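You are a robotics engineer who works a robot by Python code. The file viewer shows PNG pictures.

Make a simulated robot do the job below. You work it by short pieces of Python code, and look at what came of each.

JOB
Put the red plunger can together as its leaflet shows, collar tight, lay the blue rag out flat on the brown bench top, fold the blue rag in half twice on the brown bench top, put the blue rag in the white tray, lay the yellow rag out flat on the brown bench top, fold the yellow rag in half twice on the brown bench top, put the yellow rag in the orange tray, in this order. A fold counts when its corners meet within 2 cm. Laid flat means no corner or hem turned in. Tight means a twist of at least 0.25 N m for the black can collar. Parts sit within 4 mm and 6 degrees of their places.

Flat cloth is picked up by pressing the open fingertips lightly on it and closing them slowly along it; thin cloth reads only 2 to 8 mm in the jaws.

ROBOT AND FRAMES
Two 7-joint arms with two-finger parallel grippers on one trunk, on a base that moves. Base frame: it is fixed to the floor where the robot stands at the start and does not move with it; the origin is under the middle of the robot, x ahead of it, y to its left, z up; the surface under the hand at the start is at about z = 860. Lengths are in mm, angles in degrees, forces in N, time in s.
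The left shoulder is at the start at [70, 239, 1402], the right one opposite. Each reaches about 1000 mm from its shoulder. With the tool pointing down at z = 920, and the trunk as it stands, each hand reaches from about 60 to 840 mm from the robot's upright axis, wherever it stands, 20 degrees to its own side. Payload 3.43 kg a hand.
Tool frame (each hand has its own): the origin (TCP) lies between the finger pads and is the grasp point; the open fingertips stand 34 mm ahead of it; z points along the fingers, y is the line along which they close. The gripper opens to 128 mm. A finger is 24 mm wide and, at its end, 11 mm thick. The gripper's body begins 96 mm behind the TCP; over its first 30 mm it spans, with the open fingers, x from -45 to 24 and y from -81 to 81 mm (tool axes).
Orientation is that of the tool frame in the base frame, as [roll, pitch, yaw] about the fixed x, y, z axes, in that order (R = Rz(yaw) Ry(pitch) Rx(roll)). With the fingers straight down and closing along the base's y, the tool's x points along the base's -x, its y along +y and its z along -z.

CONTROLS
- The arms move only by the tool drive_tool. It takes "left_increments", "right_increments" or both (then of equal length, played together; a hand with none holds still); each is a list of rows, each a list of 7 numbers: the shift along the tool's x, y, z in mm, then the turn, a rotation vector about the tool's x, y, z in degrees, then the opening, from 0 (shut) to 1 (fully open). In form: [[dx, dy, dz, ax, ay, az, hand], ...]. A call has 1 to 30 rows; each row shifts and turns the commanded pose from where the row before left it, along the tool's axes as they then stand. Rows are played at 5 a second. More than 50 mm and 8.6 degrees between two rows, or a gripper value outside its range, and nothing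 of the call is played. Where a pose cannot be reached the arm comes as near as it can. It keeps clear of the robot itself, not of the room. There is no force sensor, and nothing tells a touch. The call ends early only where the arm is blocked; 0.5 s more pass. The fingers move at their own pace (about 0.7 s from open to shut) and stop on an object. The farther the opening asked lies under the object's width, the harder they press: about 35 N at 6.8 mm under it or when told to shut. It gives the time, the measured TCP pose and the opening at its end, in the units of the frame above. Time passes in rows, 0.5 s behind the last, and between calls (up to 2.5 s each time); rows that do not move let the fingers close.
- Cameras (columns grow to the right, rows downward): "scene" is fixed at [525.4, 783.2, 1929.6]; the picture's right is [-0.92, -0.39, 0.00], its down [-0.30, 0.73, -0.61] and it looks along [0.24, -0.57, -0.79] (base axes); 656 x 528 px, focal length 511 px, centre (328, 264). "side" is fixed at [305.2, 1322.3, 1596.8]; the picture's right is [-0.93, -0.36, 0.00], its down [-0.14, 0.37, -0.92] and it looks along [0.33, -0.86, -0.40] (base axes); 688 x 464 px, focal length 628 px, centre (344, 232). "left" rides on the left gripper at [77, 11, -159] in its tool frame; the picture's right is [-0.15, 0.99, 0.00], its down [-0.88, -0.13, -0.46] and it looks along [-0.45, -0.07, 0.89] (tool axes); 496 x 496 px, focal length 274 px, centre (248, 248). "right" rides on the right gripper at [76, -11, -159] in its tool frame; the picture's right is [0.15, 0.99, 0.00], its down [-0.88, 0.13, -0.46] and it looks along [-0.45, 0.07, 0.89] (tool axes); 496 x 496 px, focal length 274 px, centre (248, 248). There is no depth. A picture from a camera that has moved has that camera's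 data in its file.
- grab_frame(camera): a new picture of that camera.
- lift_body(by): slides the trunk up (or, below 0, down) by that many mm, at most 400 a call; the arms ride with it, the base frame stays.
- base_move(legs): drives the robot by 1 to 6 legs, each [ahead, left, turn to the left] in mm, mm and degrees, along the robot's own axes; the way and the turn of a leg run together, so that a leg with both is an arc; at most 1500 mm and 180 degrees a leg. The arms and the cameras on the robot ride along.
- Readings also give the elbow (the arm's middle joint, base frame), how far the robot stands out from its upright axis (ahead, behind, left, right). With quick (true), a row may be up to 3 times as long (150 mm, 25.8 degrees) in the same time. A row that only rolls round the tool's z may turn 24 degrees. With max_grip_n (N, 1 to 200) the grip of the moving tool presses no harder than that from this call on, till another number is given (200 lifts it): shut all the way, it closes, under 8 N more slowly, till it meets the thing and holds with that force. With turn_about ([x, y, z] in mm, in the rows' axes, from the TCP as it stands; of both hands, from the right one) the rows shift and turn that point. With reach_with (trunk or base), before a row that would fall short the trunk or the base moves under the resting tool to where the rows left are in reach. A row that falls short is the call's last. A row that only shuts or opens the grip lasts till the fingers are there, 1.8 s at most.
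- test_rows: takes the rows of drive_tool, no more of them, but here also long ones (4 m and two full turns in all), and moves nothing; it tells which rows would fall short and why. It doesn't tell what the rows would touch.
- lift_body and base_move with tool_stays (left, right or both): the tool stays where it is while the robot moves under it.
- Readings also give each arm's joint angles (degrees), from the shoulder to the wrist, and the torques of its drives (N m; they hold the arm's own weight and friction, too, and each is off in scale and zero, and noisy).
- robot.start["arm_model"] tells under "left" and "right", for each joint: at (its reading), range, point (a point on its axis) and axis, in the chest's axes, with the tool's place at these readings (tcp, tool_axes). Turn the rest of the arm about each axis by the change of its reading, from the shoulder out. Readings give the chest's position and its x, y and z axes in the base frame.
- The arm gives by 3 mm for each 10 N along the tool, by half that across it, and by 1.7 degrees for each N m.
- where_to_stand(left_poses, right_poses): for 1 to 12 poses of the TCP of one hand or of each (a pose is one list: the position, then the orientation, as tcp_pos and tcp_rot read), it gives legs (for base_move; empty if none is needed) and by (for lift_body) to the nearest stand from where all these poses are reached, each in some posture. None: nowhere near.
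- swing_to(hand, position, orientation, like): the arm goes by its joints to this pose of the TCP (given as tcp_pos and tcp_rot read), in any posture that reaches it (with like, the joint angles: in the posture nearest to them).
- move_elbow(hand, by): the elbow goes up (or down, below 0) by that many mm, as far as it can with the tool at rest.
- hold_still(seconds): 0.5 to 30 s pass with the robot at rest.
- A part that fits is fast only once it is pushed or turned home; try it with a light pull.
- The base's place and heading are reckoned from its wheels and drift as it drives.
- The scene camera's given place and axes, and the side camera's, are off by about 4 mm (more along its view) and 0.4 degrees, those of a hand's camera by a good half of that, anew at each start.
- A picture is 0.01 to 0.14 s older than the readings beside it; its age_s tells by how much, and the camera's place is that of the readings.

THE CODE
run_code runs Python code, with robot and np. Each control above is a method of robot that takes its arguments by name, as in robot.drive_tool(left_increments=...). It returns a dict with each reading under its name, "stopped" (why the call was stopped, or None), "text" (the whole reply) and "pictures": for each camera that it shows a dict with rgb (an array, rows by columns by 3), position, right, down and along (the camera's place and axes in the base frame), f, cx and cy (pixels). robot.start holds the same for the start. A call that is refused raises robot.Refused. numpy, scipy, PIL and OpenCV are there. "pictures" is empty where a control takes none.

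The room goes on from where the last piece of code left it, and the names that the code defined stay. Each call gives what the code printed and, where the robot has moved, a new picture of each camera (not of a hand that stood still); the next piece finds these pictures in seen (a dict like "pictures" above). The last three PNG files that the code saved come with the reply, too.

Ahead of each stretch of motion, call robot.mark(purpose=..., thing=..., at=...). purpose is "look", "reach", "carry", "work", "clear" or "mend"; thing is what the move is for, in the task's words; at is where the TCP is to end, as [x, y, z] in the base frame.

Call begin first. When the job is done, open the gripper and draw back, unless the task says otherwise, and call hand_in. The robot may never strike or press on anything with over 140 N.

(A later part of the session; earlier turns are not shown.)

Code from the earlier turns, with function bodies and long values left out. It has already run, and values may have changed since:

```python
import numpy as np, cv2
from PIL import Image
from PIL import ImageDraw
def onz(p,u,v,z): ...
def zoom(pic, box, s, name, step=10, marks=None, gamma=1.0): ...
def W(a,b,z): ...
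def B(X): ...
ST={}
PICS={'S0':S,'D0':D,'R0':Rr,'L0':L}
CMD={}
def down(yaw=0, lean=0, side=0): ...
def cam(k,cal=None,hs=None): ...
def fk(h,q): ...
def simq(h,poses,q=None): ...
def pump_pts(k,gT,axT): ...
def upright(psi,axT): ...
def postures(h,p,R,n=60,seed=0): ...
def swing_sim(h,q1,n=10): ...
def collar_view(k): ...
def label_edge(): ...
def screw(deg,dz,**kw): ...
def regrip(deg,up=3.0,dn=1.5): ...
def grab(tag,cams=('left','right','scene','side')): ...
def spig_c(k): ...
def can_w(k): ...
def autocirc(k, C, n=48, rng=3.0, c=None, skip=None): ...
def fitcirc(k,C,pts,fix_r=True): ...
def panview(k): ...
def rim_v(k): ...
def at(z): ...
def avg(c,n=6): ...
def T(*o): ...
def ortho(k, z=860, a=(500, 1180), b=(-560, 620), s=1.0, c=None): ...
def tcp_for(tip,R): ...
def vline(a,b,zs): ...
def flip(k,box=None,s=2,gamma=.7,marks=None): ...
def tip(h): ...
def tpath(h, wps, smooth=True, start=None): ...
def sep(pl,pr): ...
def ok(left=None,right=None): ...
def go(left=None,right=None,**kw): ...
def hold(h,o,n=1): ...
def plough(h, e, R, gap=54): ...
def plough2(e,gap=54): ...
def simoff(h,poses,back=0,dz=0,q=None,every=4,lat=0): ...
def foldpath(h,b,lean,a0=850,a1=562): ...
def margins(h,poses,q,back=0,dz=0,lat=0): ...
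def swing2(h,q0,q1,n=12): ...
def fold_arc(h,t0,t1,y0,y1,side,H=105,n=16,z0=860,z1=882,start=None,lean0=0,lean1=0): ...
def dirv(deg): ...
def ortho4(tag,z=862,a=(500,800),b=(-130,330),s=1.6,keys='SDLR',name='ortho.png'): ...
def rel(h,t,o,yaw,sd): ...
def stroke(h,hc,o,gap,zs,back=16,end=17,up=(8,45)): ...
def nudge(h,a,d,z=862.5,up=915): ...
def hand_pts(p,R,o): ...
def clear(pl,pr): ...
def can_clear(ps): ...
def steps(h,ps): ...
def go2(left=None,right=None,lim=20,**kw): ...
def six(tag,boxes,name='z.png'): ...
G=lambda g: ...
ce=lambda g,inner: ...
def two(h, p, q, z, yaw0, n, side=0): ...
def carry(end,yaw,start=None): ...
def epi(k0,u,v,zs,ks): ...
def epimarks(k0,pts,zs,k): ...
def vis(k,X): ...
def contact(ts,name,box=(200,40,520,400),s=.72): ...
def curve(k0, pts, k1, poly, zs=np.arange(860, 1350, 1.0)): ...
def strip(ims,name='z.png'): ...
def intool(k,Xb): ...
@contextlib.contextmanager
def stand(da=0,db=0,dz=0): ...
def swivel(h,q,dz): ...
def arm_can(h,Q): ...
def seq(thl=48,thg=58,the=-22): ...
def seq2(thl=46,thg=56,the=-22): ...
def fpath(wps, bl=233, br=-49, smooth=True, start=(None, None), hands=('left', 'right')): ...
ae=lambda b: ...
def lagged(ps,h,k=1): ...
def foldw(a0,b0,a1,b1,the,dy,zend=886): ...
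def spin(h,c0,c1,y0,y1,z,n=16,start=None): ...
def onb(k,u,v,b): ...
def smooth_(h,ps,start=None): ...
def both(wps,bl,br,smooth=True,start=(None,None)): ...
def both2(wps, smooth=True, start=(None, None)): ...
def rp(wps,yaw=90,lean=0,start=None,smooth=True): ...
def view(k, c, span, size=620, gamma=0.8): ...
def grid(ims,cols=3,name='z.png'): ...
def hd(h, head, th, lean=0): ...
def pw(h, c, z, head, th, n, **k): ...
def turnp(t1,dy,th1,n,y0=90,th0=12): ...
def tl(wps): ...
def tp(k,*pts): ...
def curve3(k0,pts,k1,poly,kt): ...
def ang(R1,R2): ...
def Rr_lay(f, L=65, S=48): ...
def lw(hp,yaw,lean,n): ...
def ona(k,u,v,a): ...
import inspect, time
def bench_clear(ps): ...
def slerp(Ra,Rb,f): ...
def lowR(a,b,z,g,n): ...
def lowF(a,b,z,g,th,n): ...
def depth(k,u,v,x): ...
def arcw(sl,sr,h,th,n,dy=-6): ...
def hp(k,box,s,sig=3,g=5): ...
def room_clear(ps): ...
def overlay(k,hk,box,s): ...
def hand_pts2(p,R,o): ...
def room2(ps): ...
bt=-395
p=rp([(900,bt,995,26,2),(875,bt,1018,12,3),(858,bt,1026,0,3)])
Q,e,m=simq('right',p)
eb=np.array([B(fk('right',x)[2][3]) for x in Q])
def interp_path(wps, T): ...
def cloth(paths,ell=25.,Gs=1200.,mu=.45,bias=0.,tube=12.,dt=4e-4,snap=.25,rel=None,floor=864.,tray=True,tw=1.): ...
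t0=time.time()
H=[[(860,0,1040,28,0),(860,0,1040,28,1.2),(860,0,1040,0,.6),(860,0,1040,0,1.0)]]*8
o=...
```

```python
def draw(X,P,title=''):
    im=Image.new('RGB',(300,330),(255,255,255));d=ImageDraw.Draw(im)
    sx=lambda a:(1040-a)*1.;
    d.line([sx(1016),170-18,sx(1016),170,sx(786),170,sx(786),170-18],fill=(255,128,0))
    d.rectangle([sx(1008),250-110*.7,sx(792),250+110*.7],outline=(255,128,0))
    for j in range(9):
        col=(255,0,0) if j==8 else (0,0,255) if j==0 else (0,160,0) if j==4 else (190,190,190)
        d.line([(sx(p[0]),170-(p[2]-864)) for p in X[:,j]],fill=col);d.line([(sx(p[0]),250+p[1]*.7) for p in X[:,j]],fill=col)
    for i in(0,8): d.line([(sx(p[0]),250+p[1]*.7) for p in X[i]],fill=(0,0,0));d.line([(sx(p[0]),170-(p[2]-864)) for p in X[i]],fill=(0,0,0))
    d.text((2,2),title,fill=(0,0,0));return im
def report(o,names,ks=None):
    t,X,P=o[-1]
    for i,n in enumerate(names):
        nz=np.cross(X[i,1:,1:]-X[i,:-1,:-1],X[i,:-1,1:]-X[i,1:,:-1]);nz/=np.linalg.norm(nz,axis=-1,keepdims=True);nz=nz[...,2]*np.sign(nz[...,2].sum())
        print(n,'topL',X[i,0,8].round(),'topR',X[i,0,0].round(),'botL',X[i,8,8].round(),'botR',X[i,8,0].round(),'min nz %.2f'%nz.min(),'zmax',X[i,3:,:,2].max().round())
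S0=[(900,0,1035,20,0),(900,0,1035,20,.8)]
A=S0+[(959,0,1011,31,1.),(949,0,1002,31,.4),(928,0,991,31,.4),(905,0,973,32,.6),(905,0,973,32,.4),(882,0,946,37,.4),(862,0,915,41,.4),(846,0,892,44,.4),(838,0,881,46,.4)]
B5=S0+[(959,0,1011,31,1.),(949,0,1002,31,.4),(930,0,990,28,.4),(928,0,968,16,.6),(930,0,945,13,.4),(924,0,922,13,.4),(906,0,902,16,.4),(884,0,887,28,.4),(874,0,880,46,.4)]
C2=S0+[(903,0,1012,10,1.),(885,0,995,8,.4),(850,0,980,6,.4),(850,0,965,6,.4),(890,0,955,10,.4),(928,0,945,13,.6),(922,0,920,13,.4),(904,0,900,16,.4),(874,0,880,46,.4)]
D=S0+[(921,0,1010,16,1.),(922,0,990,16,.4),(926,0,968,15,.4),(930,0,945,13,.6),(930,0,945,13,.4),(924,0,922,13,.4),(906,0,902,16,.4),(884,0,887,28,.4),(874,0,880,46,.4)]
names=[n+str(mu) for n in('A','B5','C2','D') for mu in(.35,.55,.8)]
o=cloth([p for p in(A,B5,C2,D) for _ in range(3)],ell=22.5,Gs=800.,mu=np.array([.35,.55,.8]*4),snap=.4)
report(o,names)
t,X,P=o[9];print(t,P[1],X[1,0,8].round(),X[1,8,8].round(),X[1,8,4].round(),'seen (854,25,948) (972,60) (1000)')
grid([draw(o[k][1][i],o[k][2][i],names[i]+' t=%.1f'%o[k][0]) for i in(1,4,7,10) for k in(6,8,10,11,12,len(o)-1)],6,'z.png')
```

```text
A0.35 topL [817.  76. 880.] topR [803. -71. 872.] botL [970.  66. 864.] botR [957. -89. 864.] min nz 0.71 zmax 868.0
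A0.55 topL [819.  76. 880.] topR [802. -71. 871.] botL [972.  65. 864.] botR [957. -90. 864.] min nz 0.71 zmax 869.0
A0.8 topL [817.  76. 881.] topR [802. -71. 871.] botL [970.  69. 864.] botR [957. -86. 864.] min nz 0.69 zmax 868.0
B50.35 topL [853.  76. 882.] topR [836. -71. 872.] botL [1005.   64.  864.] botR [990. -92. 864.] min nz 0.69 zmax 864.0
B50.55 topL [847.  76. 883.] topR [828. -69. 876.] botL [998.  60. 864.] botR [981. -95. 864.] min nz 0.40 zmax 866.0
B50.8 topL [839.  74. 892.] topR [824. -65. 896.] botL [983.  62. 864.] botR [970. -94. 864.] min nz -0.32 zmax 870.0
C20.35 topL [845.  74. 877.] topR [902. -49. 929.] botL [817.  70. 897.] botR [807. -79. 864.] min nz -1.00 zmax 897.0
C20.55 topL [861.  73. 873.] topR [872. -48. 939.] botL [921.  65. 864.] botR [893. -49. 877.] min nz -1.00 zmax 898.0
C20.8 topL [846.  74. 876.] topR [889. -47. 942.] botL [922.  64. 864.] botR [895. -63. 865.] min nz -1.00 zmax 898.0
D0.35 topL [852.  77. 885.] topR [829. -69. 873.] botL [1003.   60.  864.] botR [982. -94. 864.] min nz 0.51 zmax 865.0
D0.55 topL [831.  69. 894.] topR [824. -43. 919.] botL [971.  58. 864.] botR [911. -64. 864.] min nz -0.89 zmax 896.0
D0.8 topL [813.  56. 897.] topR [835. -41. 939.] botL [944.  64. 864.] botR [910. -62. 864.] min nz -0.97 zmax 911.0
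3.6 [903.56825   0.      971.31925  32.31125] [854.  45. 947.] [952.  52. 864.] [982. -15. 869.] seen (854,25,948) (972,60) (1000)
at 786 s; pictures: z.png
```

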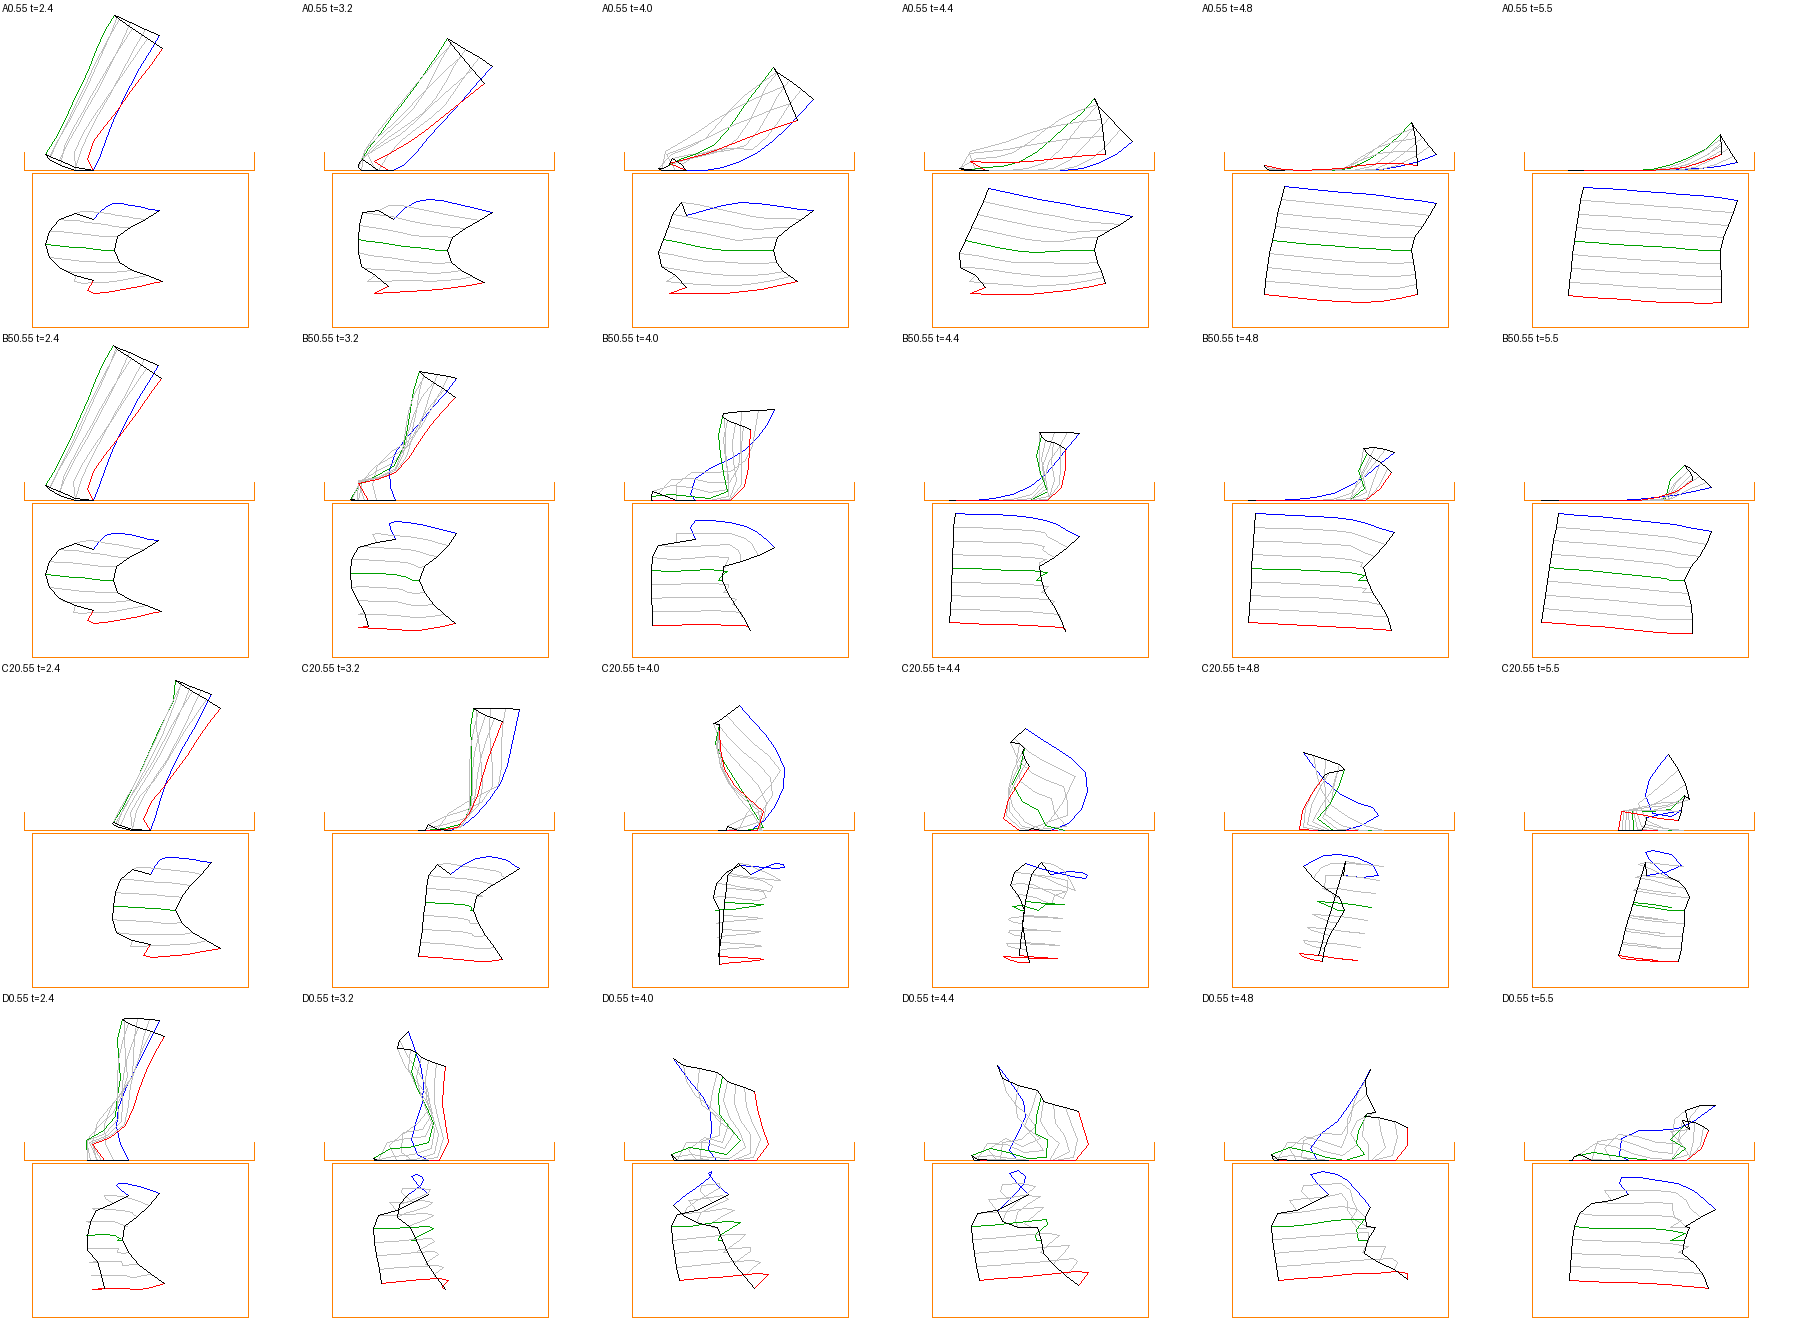

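```python
import inspect
grab(204)
print(B(tip('right')),CMD['right'][2])
o=Image.new('RGB',(1500,1000))
o.paste(Image.fromarray(PICS['S204']['rgb']),(0,0));o.paste(Image.fromarray(PICS['D204']['rgb']),(700,0));o.paste(Image.fromarray(PICS['R204']['rgb']),(0,500));o.paste(Image.fromarray(PICS['L204']['rgb']),(700,500));o.save('all.png')
```

```text
[ 858. -395. 1026.] 0.0
at 786 s; pictures: all.png
```

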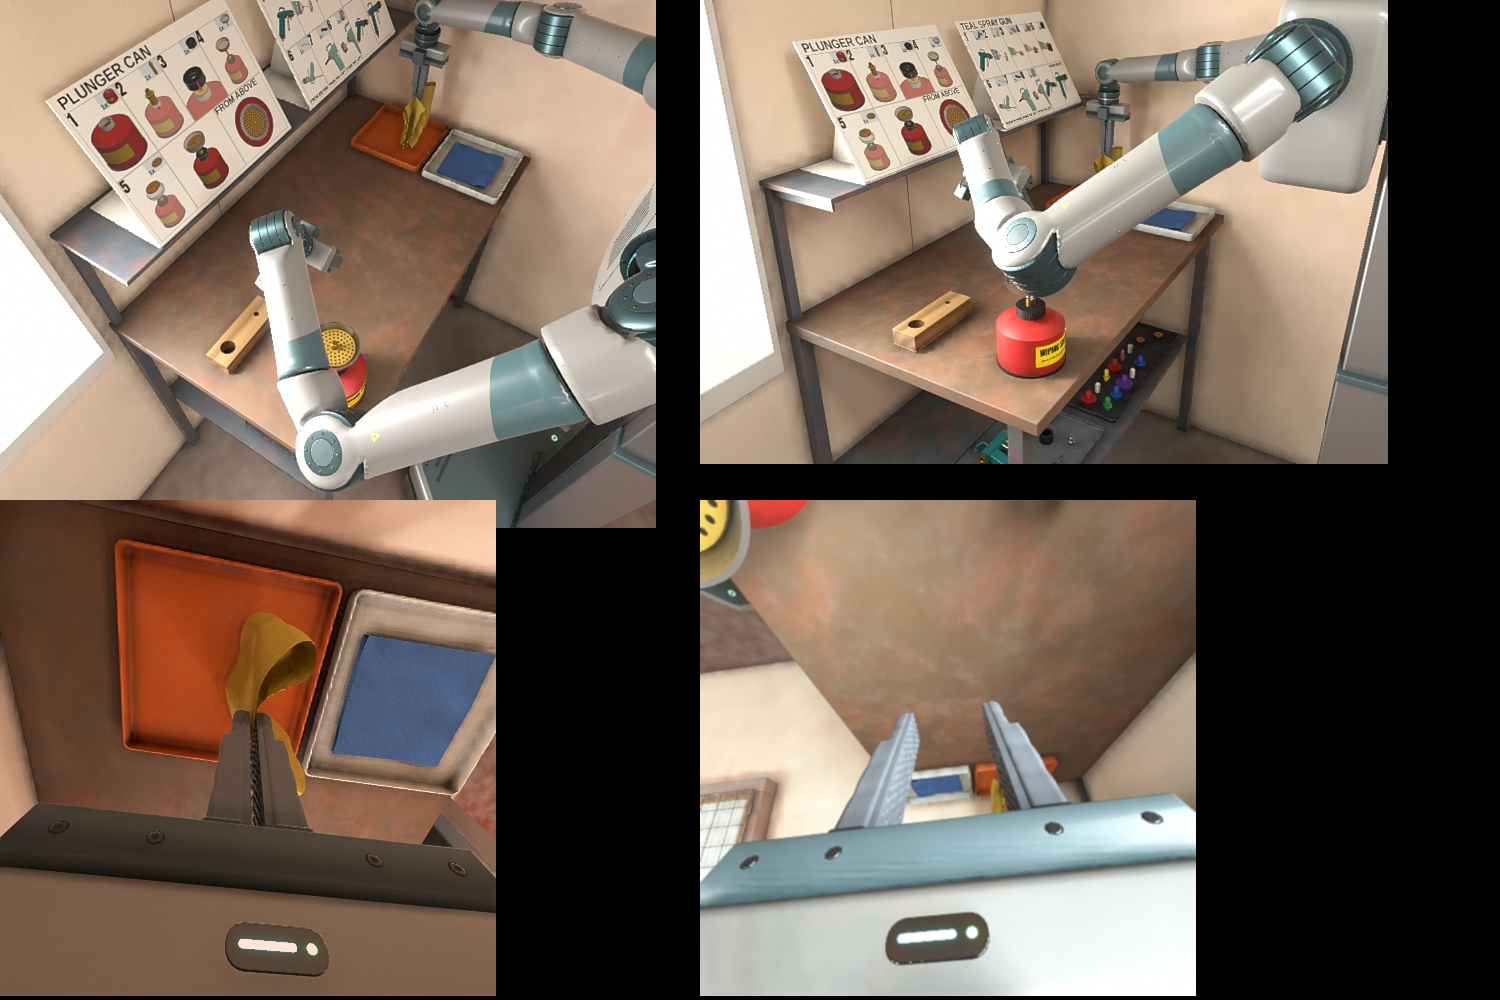

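```python
import linecache
ks=sorted([k for k in linecache.cache if 'code' in k],key=lambda s:int(''.join(c for c in s if c.isdigit()) or 0))
print(ks[-14:])
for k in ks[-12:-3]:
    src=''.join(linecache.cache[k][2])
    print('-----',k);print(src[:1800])
six(204,[('S',(340,60,540,220)),('R',(180,80,380,320)),('D',(340,120,520,260))])
```

```text
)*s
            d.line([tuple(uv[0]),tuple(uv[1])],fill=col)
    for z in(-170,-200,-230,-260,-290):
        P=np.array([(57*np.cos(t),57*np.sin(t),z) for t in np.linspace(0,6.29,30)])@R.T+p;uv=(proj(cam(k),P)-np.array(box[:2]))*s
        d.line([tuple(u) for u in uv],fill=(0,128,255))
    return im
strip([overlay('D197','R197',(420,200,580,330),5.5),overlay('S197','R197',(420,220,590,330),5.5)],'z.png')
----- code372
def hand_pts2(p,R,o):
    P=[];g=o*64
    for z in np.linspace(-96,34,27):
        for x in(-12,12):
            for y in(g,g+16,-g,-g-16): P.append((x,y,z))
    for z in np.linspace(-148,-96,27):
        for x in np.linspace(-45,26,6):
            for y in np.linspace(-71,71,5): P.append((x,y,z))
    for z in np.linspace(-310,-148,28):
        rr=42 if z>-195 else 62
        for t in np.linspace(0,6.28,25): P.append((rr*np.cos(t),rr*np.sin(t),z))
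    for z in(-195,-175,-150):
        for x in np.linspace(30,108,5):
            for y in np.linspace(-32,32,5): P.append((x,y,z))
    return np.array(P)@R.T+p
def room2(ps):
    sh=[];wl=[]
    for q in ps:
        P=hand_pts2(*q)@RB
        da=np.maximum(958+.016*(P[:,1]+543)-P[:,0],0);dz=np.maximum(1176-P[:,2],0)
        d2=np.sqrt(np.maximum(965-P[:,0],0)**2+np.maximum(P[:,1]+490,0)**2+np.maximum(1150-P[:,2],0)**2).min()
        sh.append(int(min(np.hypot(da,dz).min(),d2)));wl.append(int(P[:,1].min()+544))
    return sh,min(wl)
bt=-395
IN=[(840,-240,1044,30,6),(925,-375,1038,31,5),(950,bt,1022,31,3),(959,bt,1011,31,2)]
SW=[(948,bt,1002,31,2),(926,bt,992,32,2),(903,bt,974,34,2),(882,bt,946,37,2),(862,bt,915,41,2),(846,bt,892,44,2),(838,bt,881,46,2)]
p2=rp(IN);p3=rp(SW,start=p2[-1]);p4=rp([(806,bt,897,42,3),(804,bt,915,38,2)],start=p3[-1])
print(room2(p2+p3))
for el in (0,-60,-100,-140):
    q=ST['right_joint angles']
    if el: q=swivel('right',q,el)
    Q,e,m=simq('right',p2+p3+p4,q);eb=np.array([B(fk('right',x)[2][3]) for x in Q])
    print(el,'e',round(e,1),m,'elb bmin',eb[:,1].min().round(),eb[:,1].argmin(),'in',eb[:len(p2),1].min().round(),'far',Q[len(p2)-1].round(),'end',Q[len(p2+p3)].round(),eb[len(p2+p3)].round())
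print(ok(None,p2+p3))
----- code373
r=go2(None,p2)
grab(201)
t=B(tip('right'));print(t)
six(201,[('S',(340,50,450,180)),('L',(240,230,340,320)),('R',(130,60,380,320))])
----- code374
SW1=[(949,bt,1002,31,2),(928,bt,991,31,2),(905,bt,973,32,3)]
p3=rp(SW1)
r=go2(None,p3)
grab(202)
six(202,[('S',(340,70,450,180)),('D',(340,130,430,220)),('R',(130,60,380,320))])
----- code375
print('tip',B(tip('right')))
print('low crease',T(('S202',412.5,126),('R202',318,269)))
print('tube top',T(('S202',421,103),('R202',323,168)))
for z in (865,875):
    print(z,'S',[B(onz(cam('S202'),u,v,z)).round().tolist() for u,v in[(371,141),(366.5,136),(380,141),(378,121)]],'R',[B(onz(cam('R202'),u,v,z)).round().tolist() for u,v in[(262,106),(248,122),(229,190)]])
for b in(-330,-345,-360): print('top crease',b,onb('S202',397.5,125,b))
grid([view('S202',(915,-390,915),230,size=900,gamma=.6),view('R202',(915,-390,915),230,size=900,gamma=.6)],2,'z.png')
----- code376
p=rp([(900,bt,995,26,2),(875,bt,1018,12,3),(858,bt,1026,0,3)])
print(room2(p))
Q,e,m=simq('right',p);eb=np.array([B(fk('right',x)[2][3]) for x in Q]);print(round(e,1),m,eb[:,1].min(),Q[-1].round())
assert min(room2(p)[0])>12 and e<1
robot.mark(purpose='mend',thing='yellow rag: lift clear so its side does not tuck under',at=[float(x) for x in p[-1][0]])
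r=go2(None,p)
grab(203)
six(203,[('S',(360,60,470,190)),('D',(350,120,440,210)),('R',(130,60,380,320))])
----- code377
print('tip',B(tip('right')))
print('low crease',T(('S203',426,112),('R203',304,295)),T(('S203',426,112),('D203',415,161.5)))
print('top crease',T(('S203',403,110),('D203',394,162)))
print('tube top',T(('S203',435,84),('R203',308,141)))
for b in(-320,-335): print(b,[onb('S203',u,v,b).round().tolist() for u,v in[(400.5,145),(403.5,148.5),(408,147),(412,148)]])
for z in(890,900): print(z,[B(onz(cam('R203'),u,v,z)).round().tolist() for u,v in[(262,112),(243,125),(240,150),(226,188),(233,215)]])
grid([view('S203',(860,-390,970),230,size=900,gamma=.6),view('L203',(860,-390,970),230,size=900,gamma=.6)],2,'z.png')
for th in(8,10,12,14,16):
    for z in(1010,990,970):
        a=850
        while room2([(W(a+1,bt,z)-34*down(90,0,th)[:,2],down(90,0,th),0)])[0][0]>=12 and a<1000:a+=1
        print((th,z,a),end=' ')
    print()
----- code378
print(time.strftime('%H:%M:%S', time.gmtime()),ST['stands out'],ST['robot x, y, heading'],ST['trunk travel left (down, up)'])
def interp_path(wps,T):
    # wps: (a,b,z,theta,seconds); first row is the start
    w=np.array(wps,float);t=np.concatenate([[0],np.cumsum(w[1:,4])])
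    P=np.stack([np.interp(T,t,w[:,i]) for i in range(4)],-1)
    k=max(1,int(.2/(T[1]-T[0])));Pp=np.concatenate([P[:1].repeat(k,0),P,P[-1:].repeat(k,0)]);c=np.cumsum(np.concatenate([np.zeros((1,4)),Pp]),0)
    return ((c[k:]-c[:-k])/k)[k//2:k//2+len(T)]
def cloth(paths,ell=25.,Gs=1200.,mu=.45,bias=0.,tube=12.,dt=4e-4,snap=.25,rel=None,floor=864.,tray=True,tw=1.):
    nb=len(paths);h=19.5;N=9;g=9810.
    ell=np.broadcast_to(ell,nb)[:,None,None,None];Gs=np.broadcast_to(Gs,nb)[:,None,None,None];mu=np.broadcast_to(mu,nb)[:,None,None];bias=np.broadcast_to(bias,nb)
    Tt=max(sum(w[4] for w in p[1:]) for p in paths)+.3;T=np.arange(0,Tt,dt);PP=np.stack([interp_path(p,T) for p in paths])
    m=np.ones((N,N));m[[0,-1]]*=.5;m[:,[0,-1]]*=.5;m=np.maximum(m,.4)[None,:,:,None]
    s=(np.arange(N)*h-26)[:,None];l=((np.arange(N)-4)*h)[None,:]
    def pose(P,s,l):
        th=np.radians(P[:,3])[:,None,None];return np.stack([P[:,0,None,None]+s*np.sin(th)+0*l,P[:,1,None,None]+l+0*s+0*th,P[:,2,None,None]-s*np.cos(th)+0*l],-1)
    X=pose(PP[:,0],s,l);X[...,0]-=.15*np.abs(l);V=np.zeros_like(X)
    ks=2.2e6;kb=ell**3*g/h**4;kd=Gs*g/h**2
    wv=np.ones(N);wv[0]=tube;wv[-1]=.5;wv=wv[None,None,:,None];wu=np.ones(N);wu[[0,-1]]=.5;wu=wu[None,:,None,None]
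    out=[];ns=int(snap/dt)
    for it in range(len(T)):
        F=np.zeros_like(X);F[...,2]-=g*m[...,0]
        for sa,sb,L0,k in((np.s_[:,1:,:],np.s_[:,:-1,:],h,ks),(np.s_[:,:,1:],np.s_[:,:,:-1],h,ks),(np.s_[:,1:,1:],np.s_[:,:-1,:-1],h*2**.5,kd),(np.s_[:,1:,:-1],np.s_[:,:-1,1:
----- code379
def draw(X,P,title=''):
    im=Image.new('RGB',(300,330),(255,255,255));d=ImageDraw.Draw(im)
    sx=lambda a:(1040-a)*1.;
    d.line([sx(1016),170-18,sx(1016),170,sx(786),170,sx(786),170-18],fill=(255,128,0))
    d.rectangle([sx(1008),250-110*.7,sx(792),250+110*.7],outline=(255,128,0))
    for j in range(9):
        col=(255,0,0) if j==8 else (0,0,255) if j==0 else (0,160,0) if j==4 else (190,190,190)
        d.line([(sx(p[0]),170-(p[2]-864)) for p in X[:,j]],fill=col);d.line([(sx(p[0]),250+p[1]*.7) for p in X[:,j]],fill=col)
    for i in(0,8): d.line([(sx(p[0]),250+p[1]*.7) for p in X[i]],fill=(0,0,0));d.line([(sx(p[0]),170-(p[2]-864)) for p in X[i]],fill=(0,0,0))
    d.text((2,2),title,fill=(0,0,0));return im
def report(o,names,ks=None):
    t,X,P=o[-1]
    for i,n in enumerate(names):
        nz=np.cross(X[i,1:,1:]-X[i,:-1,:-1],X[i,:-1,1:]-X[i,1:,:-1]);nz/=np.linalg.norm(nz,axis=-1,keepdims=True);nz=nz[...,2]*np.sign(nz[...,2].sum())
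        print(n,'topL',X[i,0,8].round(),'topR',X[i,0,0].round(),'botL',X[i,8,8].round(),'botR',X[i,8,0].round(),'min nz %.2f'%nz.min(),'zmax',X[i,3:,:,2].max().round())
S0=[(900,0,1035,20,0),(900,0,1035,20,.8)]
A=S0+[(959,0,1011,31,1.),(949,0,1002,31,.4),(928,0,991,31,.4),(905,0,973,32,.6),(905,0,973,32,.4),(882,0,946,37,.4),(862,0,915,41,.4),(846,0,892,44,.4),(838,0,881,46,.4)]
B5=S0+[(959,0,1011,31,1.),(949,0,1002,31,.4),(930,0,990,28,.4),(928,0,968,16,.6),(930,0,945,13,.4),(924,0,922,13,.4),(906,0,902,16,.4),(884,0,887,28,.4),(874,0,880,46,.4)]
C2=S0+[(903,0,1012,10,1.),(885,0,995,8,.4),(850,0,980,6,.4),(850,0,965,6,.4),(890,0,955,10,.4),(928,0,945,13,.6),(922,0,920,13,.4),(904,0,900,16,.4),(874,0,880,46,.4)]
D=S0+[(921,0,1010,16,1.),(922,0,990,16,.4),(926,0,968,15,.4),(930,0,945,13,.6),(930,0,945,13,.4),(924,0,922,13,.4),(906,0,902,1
at 786 s; pictures: z.png
```

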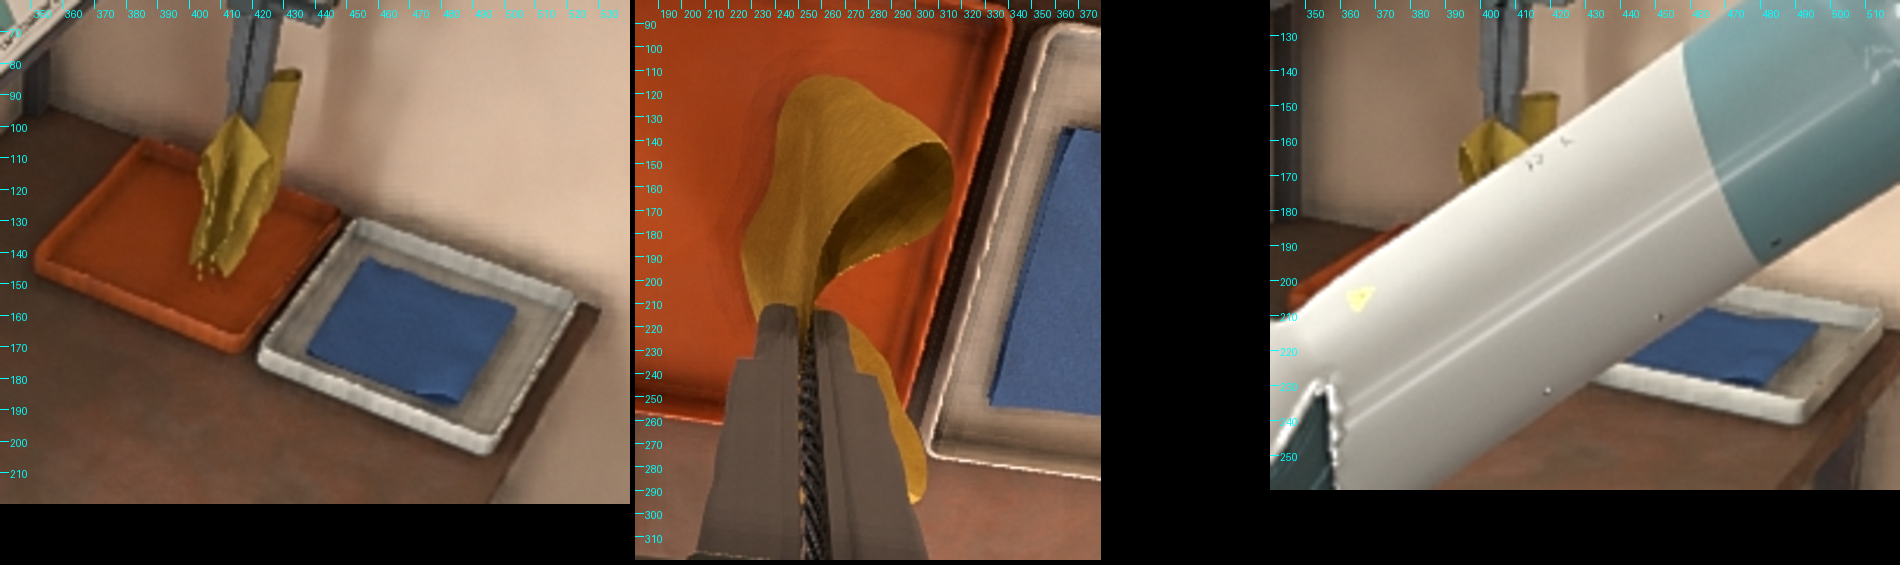

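```python
a=Image.new('RGB',(1900,1130))
for j,tag in enumerate((201,202)):
    a.paste(zoom(PICS['S%d'%tag],(340,60,460,180),4.6,None),(0,j*565))
    a.paste(zoom(PICS['R%d'%tag],(130,60,380,320),2.15,None),(635,j*565))
    a.paste(zoom(PICS['D%d'%tag],(340,130,430,220),6,None),(1270,j*565))
a.save('z.png')
bt=-395
S0=[(858,0,1026,0,0),(858,0,1026,0,.8)]
OUT=[(900,0,1035,20,.6),(950,0,1022,31,.6),(959,0,1011,31,.4)]
A1=S0+OUT+[(949,0,1002,31,.4),(928,0,991,31,.4),(905,0,973,32,.6),(882,0,946,37,.4),(862,0,915,41,.4),(846,0,892,44,.4),(838,0,881,46,.4)]
A2=S0+[(900,8,1035,20,.6),(950,14,1022,31,.6),(959,14,1011,31,.4)]+[(949,14,1002,31,.4),(930,12,990,29,.4),(918,7,970,24,.6),(906,2,946,24,.4),(890,-2,920,27,.4),(868,-2,896,36,.4),(852,-2,881,46,.4)]
A3=S0+[(900,8,1035,20,.6),(950,14,1022,31,.6),(959,14,1011,31,.4)]+[(949,14,1002,31,.4),(930,12,990,31,.4),(912,7,972,30,.6),(894,2,946,31,.4),(876,-2,917,35,.4),(858,-2,894,41,.4),(847,-2,881,46,.4)]
t0=time.time()
o=cloth([A1,A2,A3]*3,ell=22.5,Gs=800,mu=[.3]*3+[.55]*3+[.9]*3)
report(o,['A1','A2','A3']*3);print(time.time()-t0)
ims=[]
for i in (3,4,5):
    for k in (10,12,14,16,18,len(o)-1):
        ims.append(draw(o[k][1][i],o[k][2][i],'%d t%.2f'%(i,o[k][0])))
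grid(ims,6,'sim.png')
```

```text
A1 topL [817.  75. 879.] topR [805. -39. 864.] botL [970.  65. 864.] botR [960. -52. 864.] min nz -1.00 zmax 866.0
A2 topL [825.  73. 878.] topR [822. -75. 874.] botL [979.  74. 864.] botR [977. -82. 864.] min nz 0.73 zmax 867.0
A3 topL [827.  73. 878.] topR [818.  -1. 864.] botL [981.  60. 864.] botR [973. -18. 864.] min nz -1.00 zmax 867.0
A1 topL [817.  76. 880.] topR [804. -71. 872.] botL [971.  68. 864.] botR [959. -88. 864.] min nz 0.72 zmax 869.0
A2 topL [823.  72. 876.] topR [826. -76. 874.] botL [977.  80. 864.] botR [981. -76. 864.] min nz 0.73 zmax 869.0
A3 topL [830.  74. 881.] topR [808. -71. 871.] botL [983.  58. 864.] botR [961. -97. 864.] min nz 0.68 zmax 868.0
A1 topL [812.  74. 875.] topR [802. -34. 864.] botL [966.  79. 864.] botR [952. -75. 864.] min nz -0.65 zmax 887.0
A2 topL [824.  73. 881.] topR [816. -73. 873.] botL [977.  77. 864.] botR [971. -79. 864.] min nz 0.61 zmax 867.0
A3 topL [822.  73. 878.] topR [813. -74. 874.] botL [975.  67. 864.] botR [968. -88. 864.] min nz 0.72 zmax 866.0
17.059866189956665
at 786 s; pictures: z.png, sim.png
```

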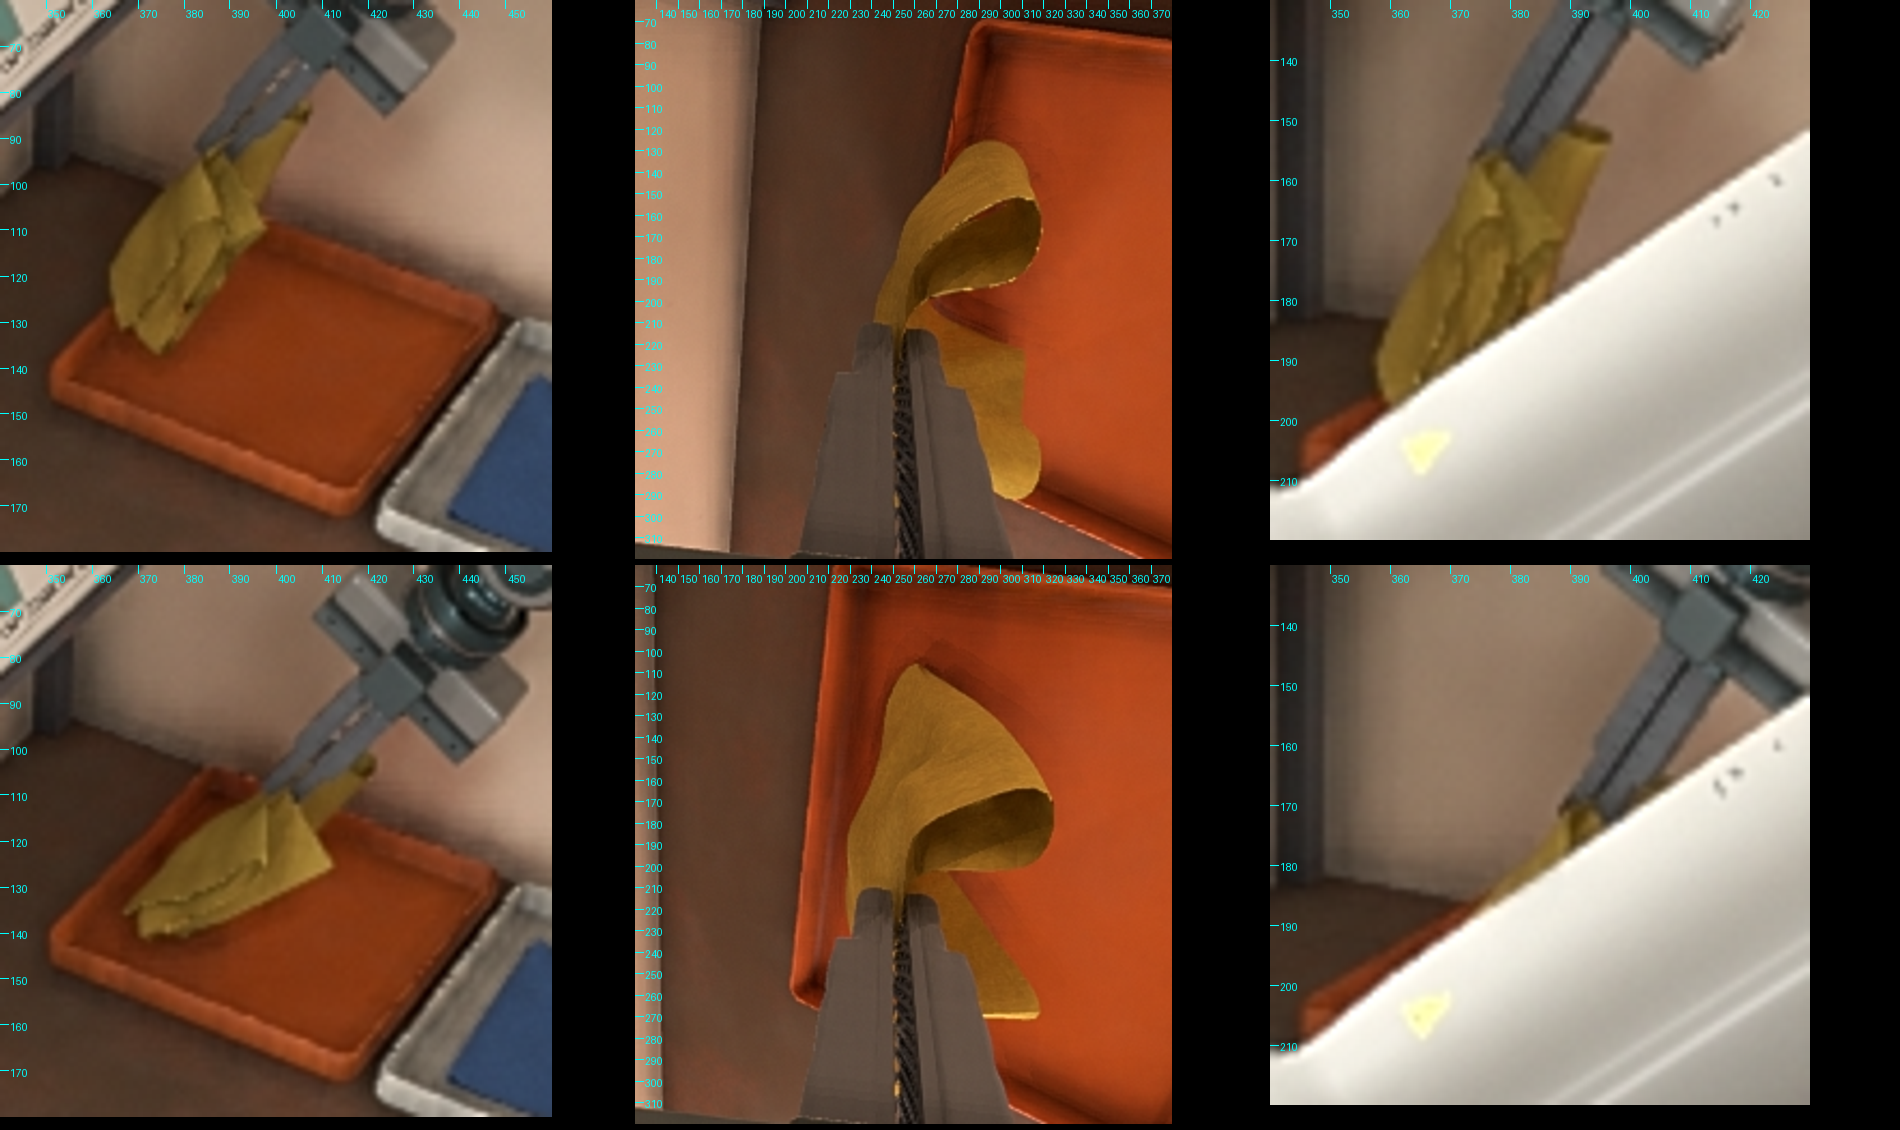

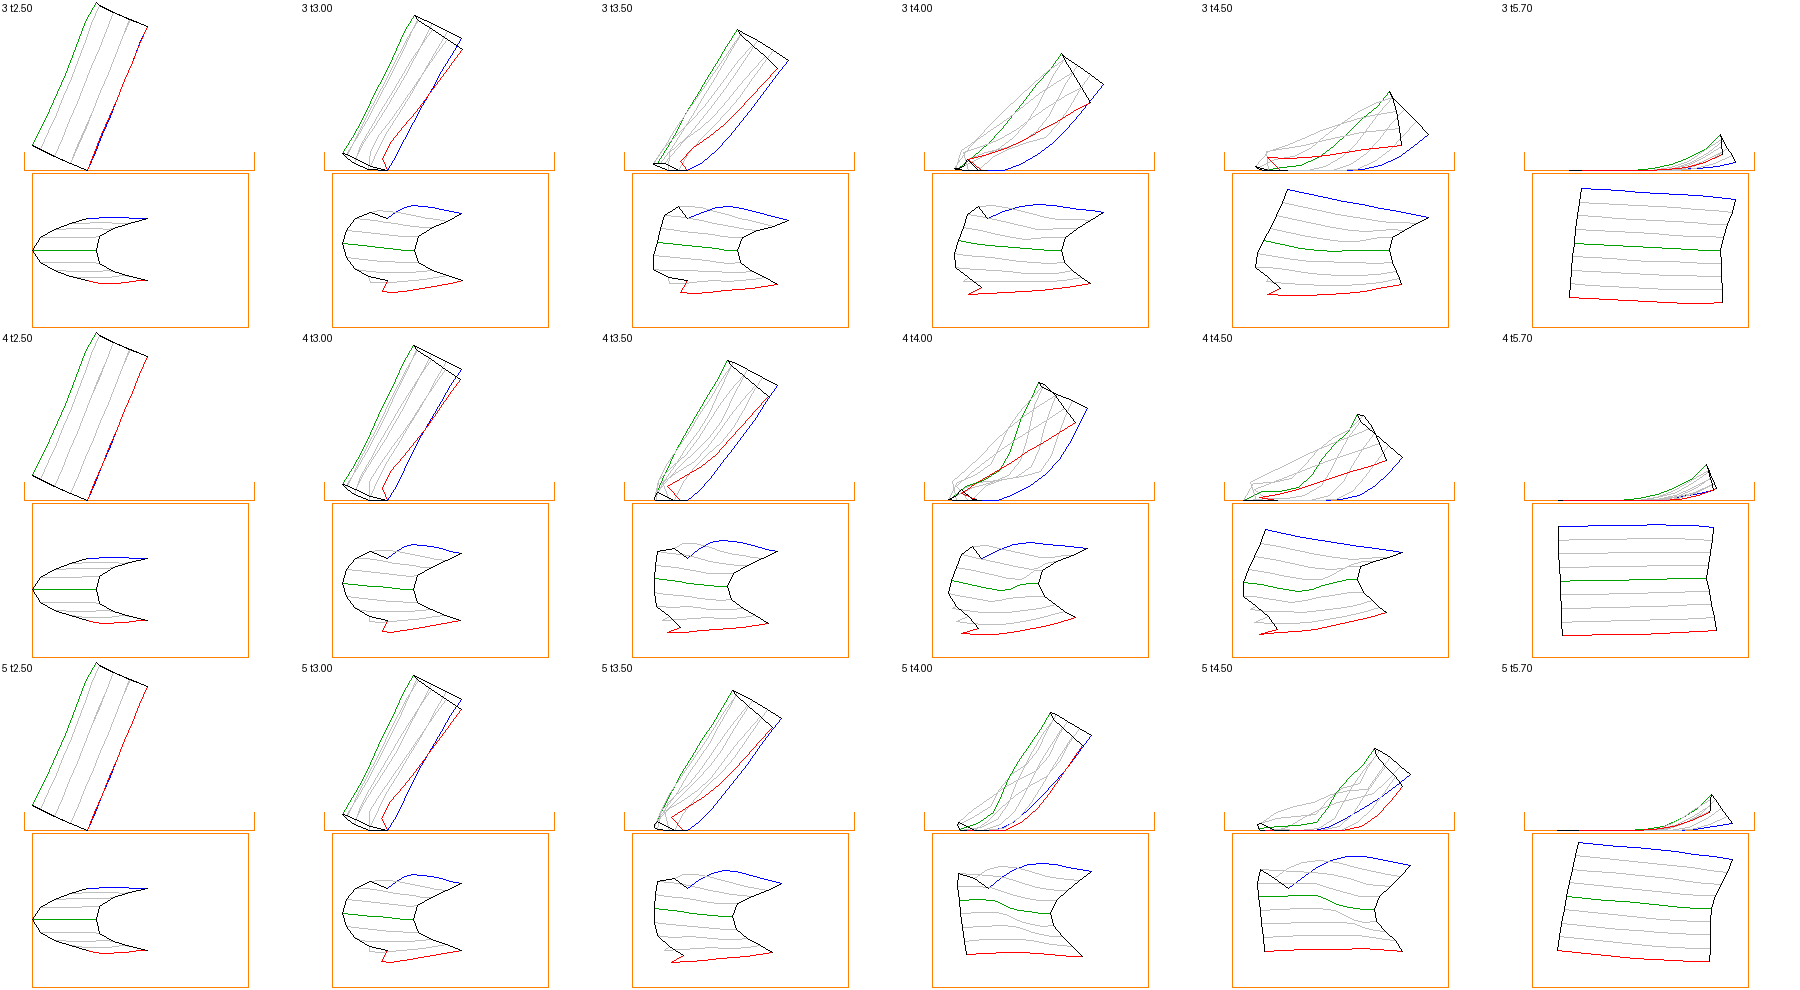

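```python
S0=[(900,8,1035,20,0),(900,8,1035,20,.5)]
O=[(950,14,1022,31,.6),(959,14,1011,31,.4),(949,14,1002,31,.4)]
PV={
'A2':S0+O+[(930,12,990,29,.4),(918,7,970,24,.6),(906,2,946,24,.4),(890,-2,920,27,.4),(868,-2,896,36,.4),(852,-2,881,46,.4)],
'A4':S0+O+[(930,12,990,27,.4),(920,7,970,19,.6),(912,2,946,16,.4),(898,-2,920,18,.4),(876,-2,896,30,.6),(852,-2,881,46,.6)],
'A5':S0+O+[(930,14,990,29,.4),(918,14,970,24,.6),(906,14,946,24,.4),(890,14,920,27,.4),(868,14,896,36,.4),(852,14,881,46,.4)],
'A6':S0+O+[(930,12,990,26,.4),(914,7,970,18,.6),(900,2,946,14,.6),(882,-2,920,16,.6),(862,-2,896,28,.6),(846,-2,881,46,.6)],
'A7':S0+O+[(935,12,990,29,.4),(928,7,970,24,.6),(920,2,946,22,.4),(904,-2,920,24,.4),(880,-2,896,34,.4),(858,-2,881,46,.4)],
}
par=[(e,g,m) for (e,g) in[(20,600),(22.5,800),(25,1100)] for m in(.3,.6,1.)]
names=[n for n in PV for _ in par]
t0=time.time()
o=cloth([PV[n] for n in names],ell=[p[0] for _ in PV for p in par],Gs=[p[1] for _ in PV for p in par],mu=[p[2] for _ in PV for p in par])
def score(o):
    X=o[-1][1];r=[]
    for x in X:
        nz=np.cross(x[1:,1:]-x[:-1,:-1],x[:-1,1:]-x[1:,:-1]);nz/=np.linalg.norm(nz,axis=-1,keepdims=True);nz=nz[...,2]*np.sign(nz[...,2].sum());r.append(nz.min())
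    return np.array(r)
print(time.time()-t0)
for n,s in zip(PV,score(o).reshape(len(PV),-1)): print(n,s.round(1))
```

```text
42.19634962081909
A2 [-1.   0.7 -0.7  0.7  0.7  0.6 -1.  -1.  -0.7]
A4 [ 0.7  0.7 -0.9  0.7  0.7  0.6  0.7 -1.  -1. ]
A5 [ 0.7  0.7 -0.9  0.7  0.7 -0.7 -1.  -1.  -0.6]
A6 [ 0.7  0.7  0.   0.7  0.7  0.7  0.7  0.7 -1. ]
A7 [-1.   0.7 -0.9  0.7  0.7  0.5  0.7  0.7  0.6]
at 786 s; pictures: none, as the robot has not moved
```

```python
bt=-395
W1=[(900,bt+8,1035,20,3),(950,bt+14,1022,31,3),(959,bt+14,1011,31,2),(949,bt+14,1002,31,2),(930,bt+12,990,26,2),(915,bt+7,970,18,3),(902,bt+2,946,14,3)]
W2=[(884,bt-2,920,16,3),(864,bt-2,896,28,3),(848,bt-2,881,46,3)]
p1=rp(W1);p2=rp(W2,start=p1[-1])
print(room2(p1+p2))
Q,e,m=simq('right',p1+p2);eb=np.array([B(fk('right',x)[2][3]) for x in Q]);print(round(e,1),m,eb[:,1].round())
print(steps('right',p1+p2),ok(None,p1+p2))
assert min(room2(p1+p2)[0])>=12 and e<1
robot.mark(purpose='carry',thing='yellow rag into the orange tray',at=[float(x) for x in p2[-1][0]])
r=go2(None,p1)
grab(205)
six(205,[('S',(340,70,450,180)),('D',(340,130,430,220)),('R',(130,60,380,320))])
```

```text
([32, 34, 36, 34, 27, 20, 16, 15, 18, 24, 30, 35, 37, 37, 36, 36, 40, 46, 49, 54, 66, 76, 94, 114, 135, 159, 185, 206, 216], 38)
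0.3 [99. 66. 74. 35. 85. 37. 74.] [-342. -360. -374. -378. -374. -369. -364. -358. -356. -360. -361. -360.
 -356. -349. -341. -334. -329. -323. -319. -323. -329. -335. -348. -364.
 -376. -386. -395. -399. -398.]
(np.float64(15.8), np.float64(6.7)) True
clear 612 can 105 [(np.float64(15.8), np.float64(6.7))]
t 790.3 stopped None
  left [791.1, 180.8, 1107.1] bench [ 750.4  308.9 1107.1] [-179.9, 34.5, 81.0] gap 50.0 q [44.8, 34.7, -44.2, 100.4, 79.2, -83.3, -41.9] elb [ 496.  654. 1217.]
  right [819.0, -534.6, 979.2] bench [ 896.  -392.1  979.2] [-166.0, -0.2, -99.2] gap 3.4 q [61.8, 42.9, -69.0, 38.2, 78.2, -60.7, -98.1] elb [ 518. -318. 1308.]
  err right [2.2 0.9 0.2] [-0.2 -0.   0.3] tq [27.84, 11.64, 5.22, 1.5, -0.18, 0.44, -0.02]
at 791 s; pictures: scene, right, side, z.png
```

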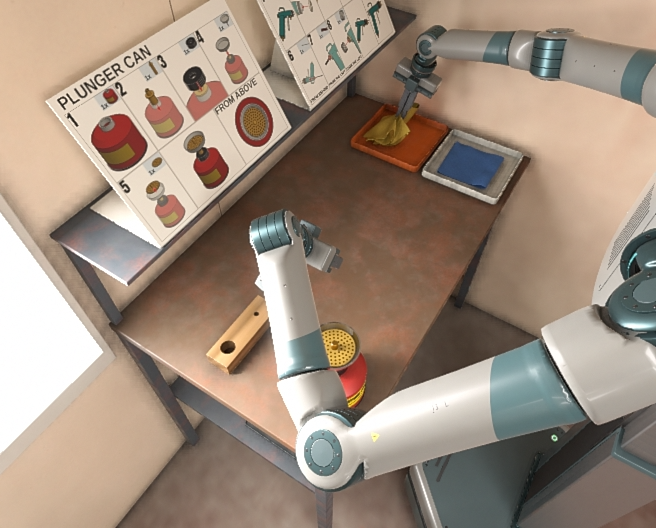

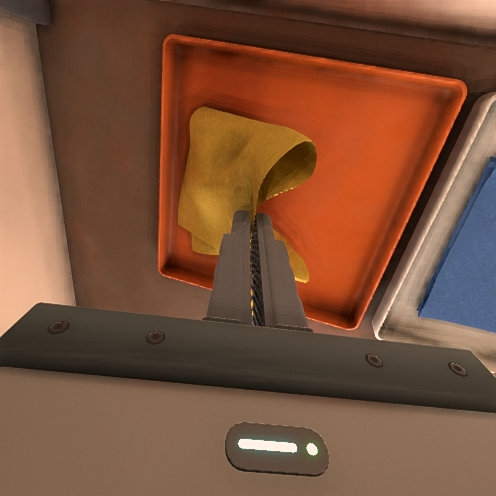

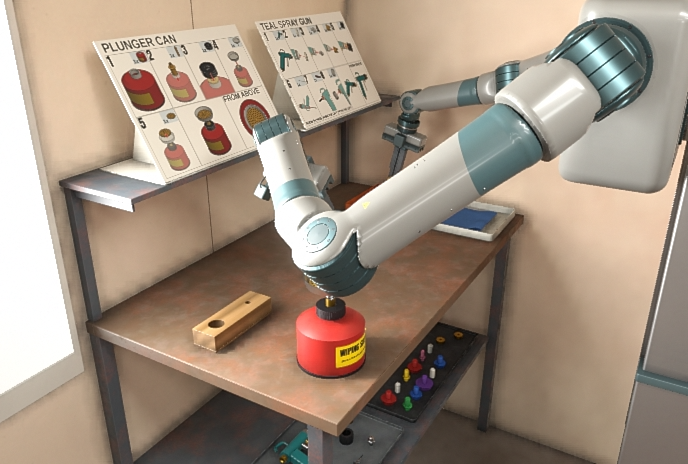

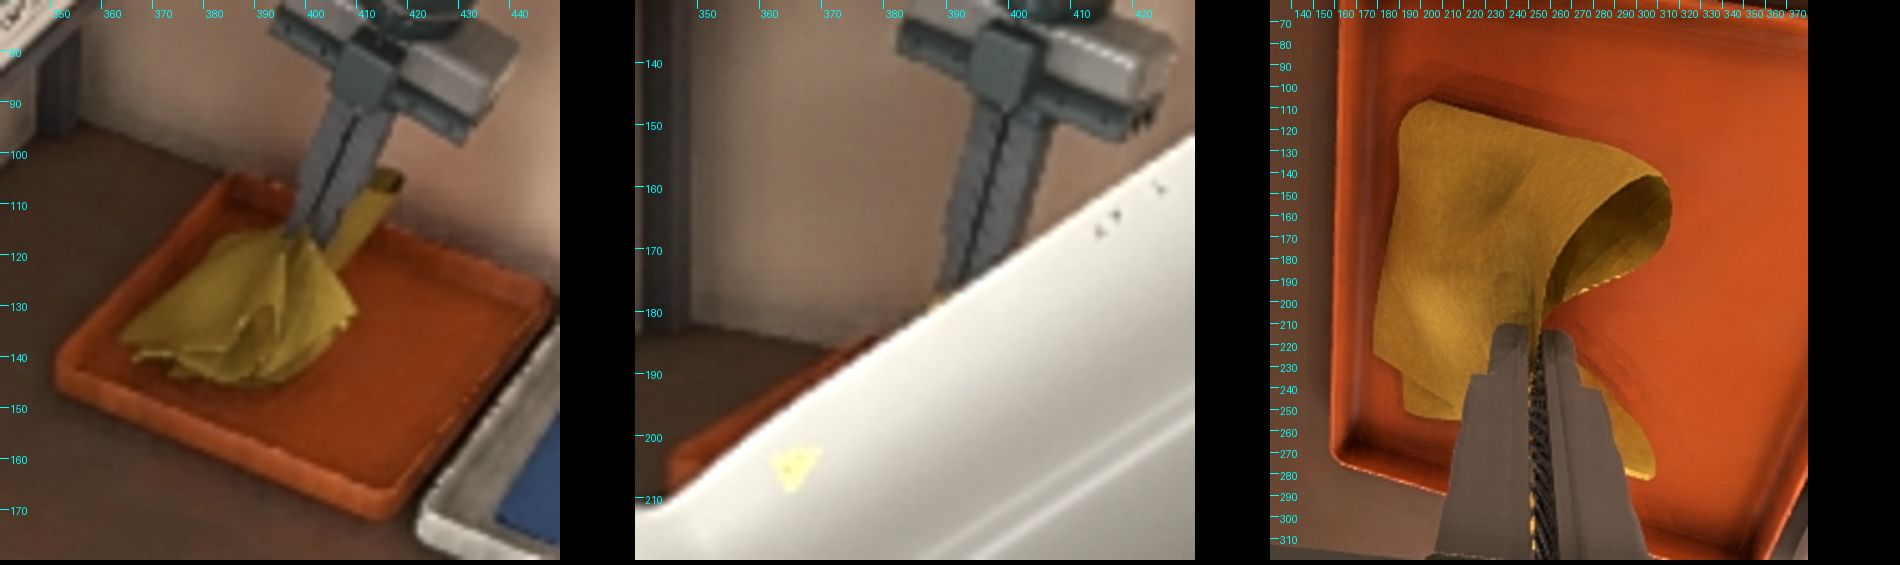

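```python
print(B(tip('right')))
for z in(866,872,880):
    print(z,[B(onz(cam('R205'),u,v,z)).round().tolist()[:2] for u,v in[(178,224),(191,232),(193,249),(218,255),(191,120),(204,106),(186,170)]])
    print('  S',[B(onz(cam('S205'),u,v,z)).round().tolist()[:2] for u,v in[(364,137),(366.5,141),(377,144),(392,145.5),(383,116)]])
print('tray',[B(onz(cam('R205'),u,v,882)).round().tolist()[:2] for u,v in[(164,36),(158,273),(467,82),(358,330)]])
grid([view('S205',(930,-380,885),200,size=900,gamma=.6),view('R205',(930,-380,885),200,size=900,gamma=.6)],2,'z.png')
```

```text
[ 902. -393.  946.]
866 [[1002.0, -341.0], [986.0, -335.0], [982.0, -314.0], [951.0, -315.0], [994.0, -452.0], [982.0, -466.0], [996.0, -404.0]]
  S [[1000.0, -339.0], [984.0, -326.0], [948.0, -330.0], [904.0, -349.0], [1000.0, -469.0]]
872 [[1000.0, -344.0], [984.0, -338.0], [980.0, -318.0], [949.0, -318.0], [991.0, -452.0], [979.0, -466.0], [993.0, -405.0]]
  S [[997.0, -332.0], [980.0, -319.0], [945.0, -324.0], [901.0, -342.0], [997.0, -462.0]]
880 [[996.0, -348.0], [980.0, -342.0], [976.0, -322.0], [947.0, -323.0], [987.0, -453.0], [976.0, -466.0], [990.0, -407.0]]
  S [[992.0, -323.0], [976.0, -310.0], [940.0, -315.0], [897.0, -333.0], [992.0, -452.0]]
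tray [[1014.0, -512.0], [1018.0, -279.0], [782.0, -510.0], [781.0, -278.0]]
at 791 s; pictures: z.png
```

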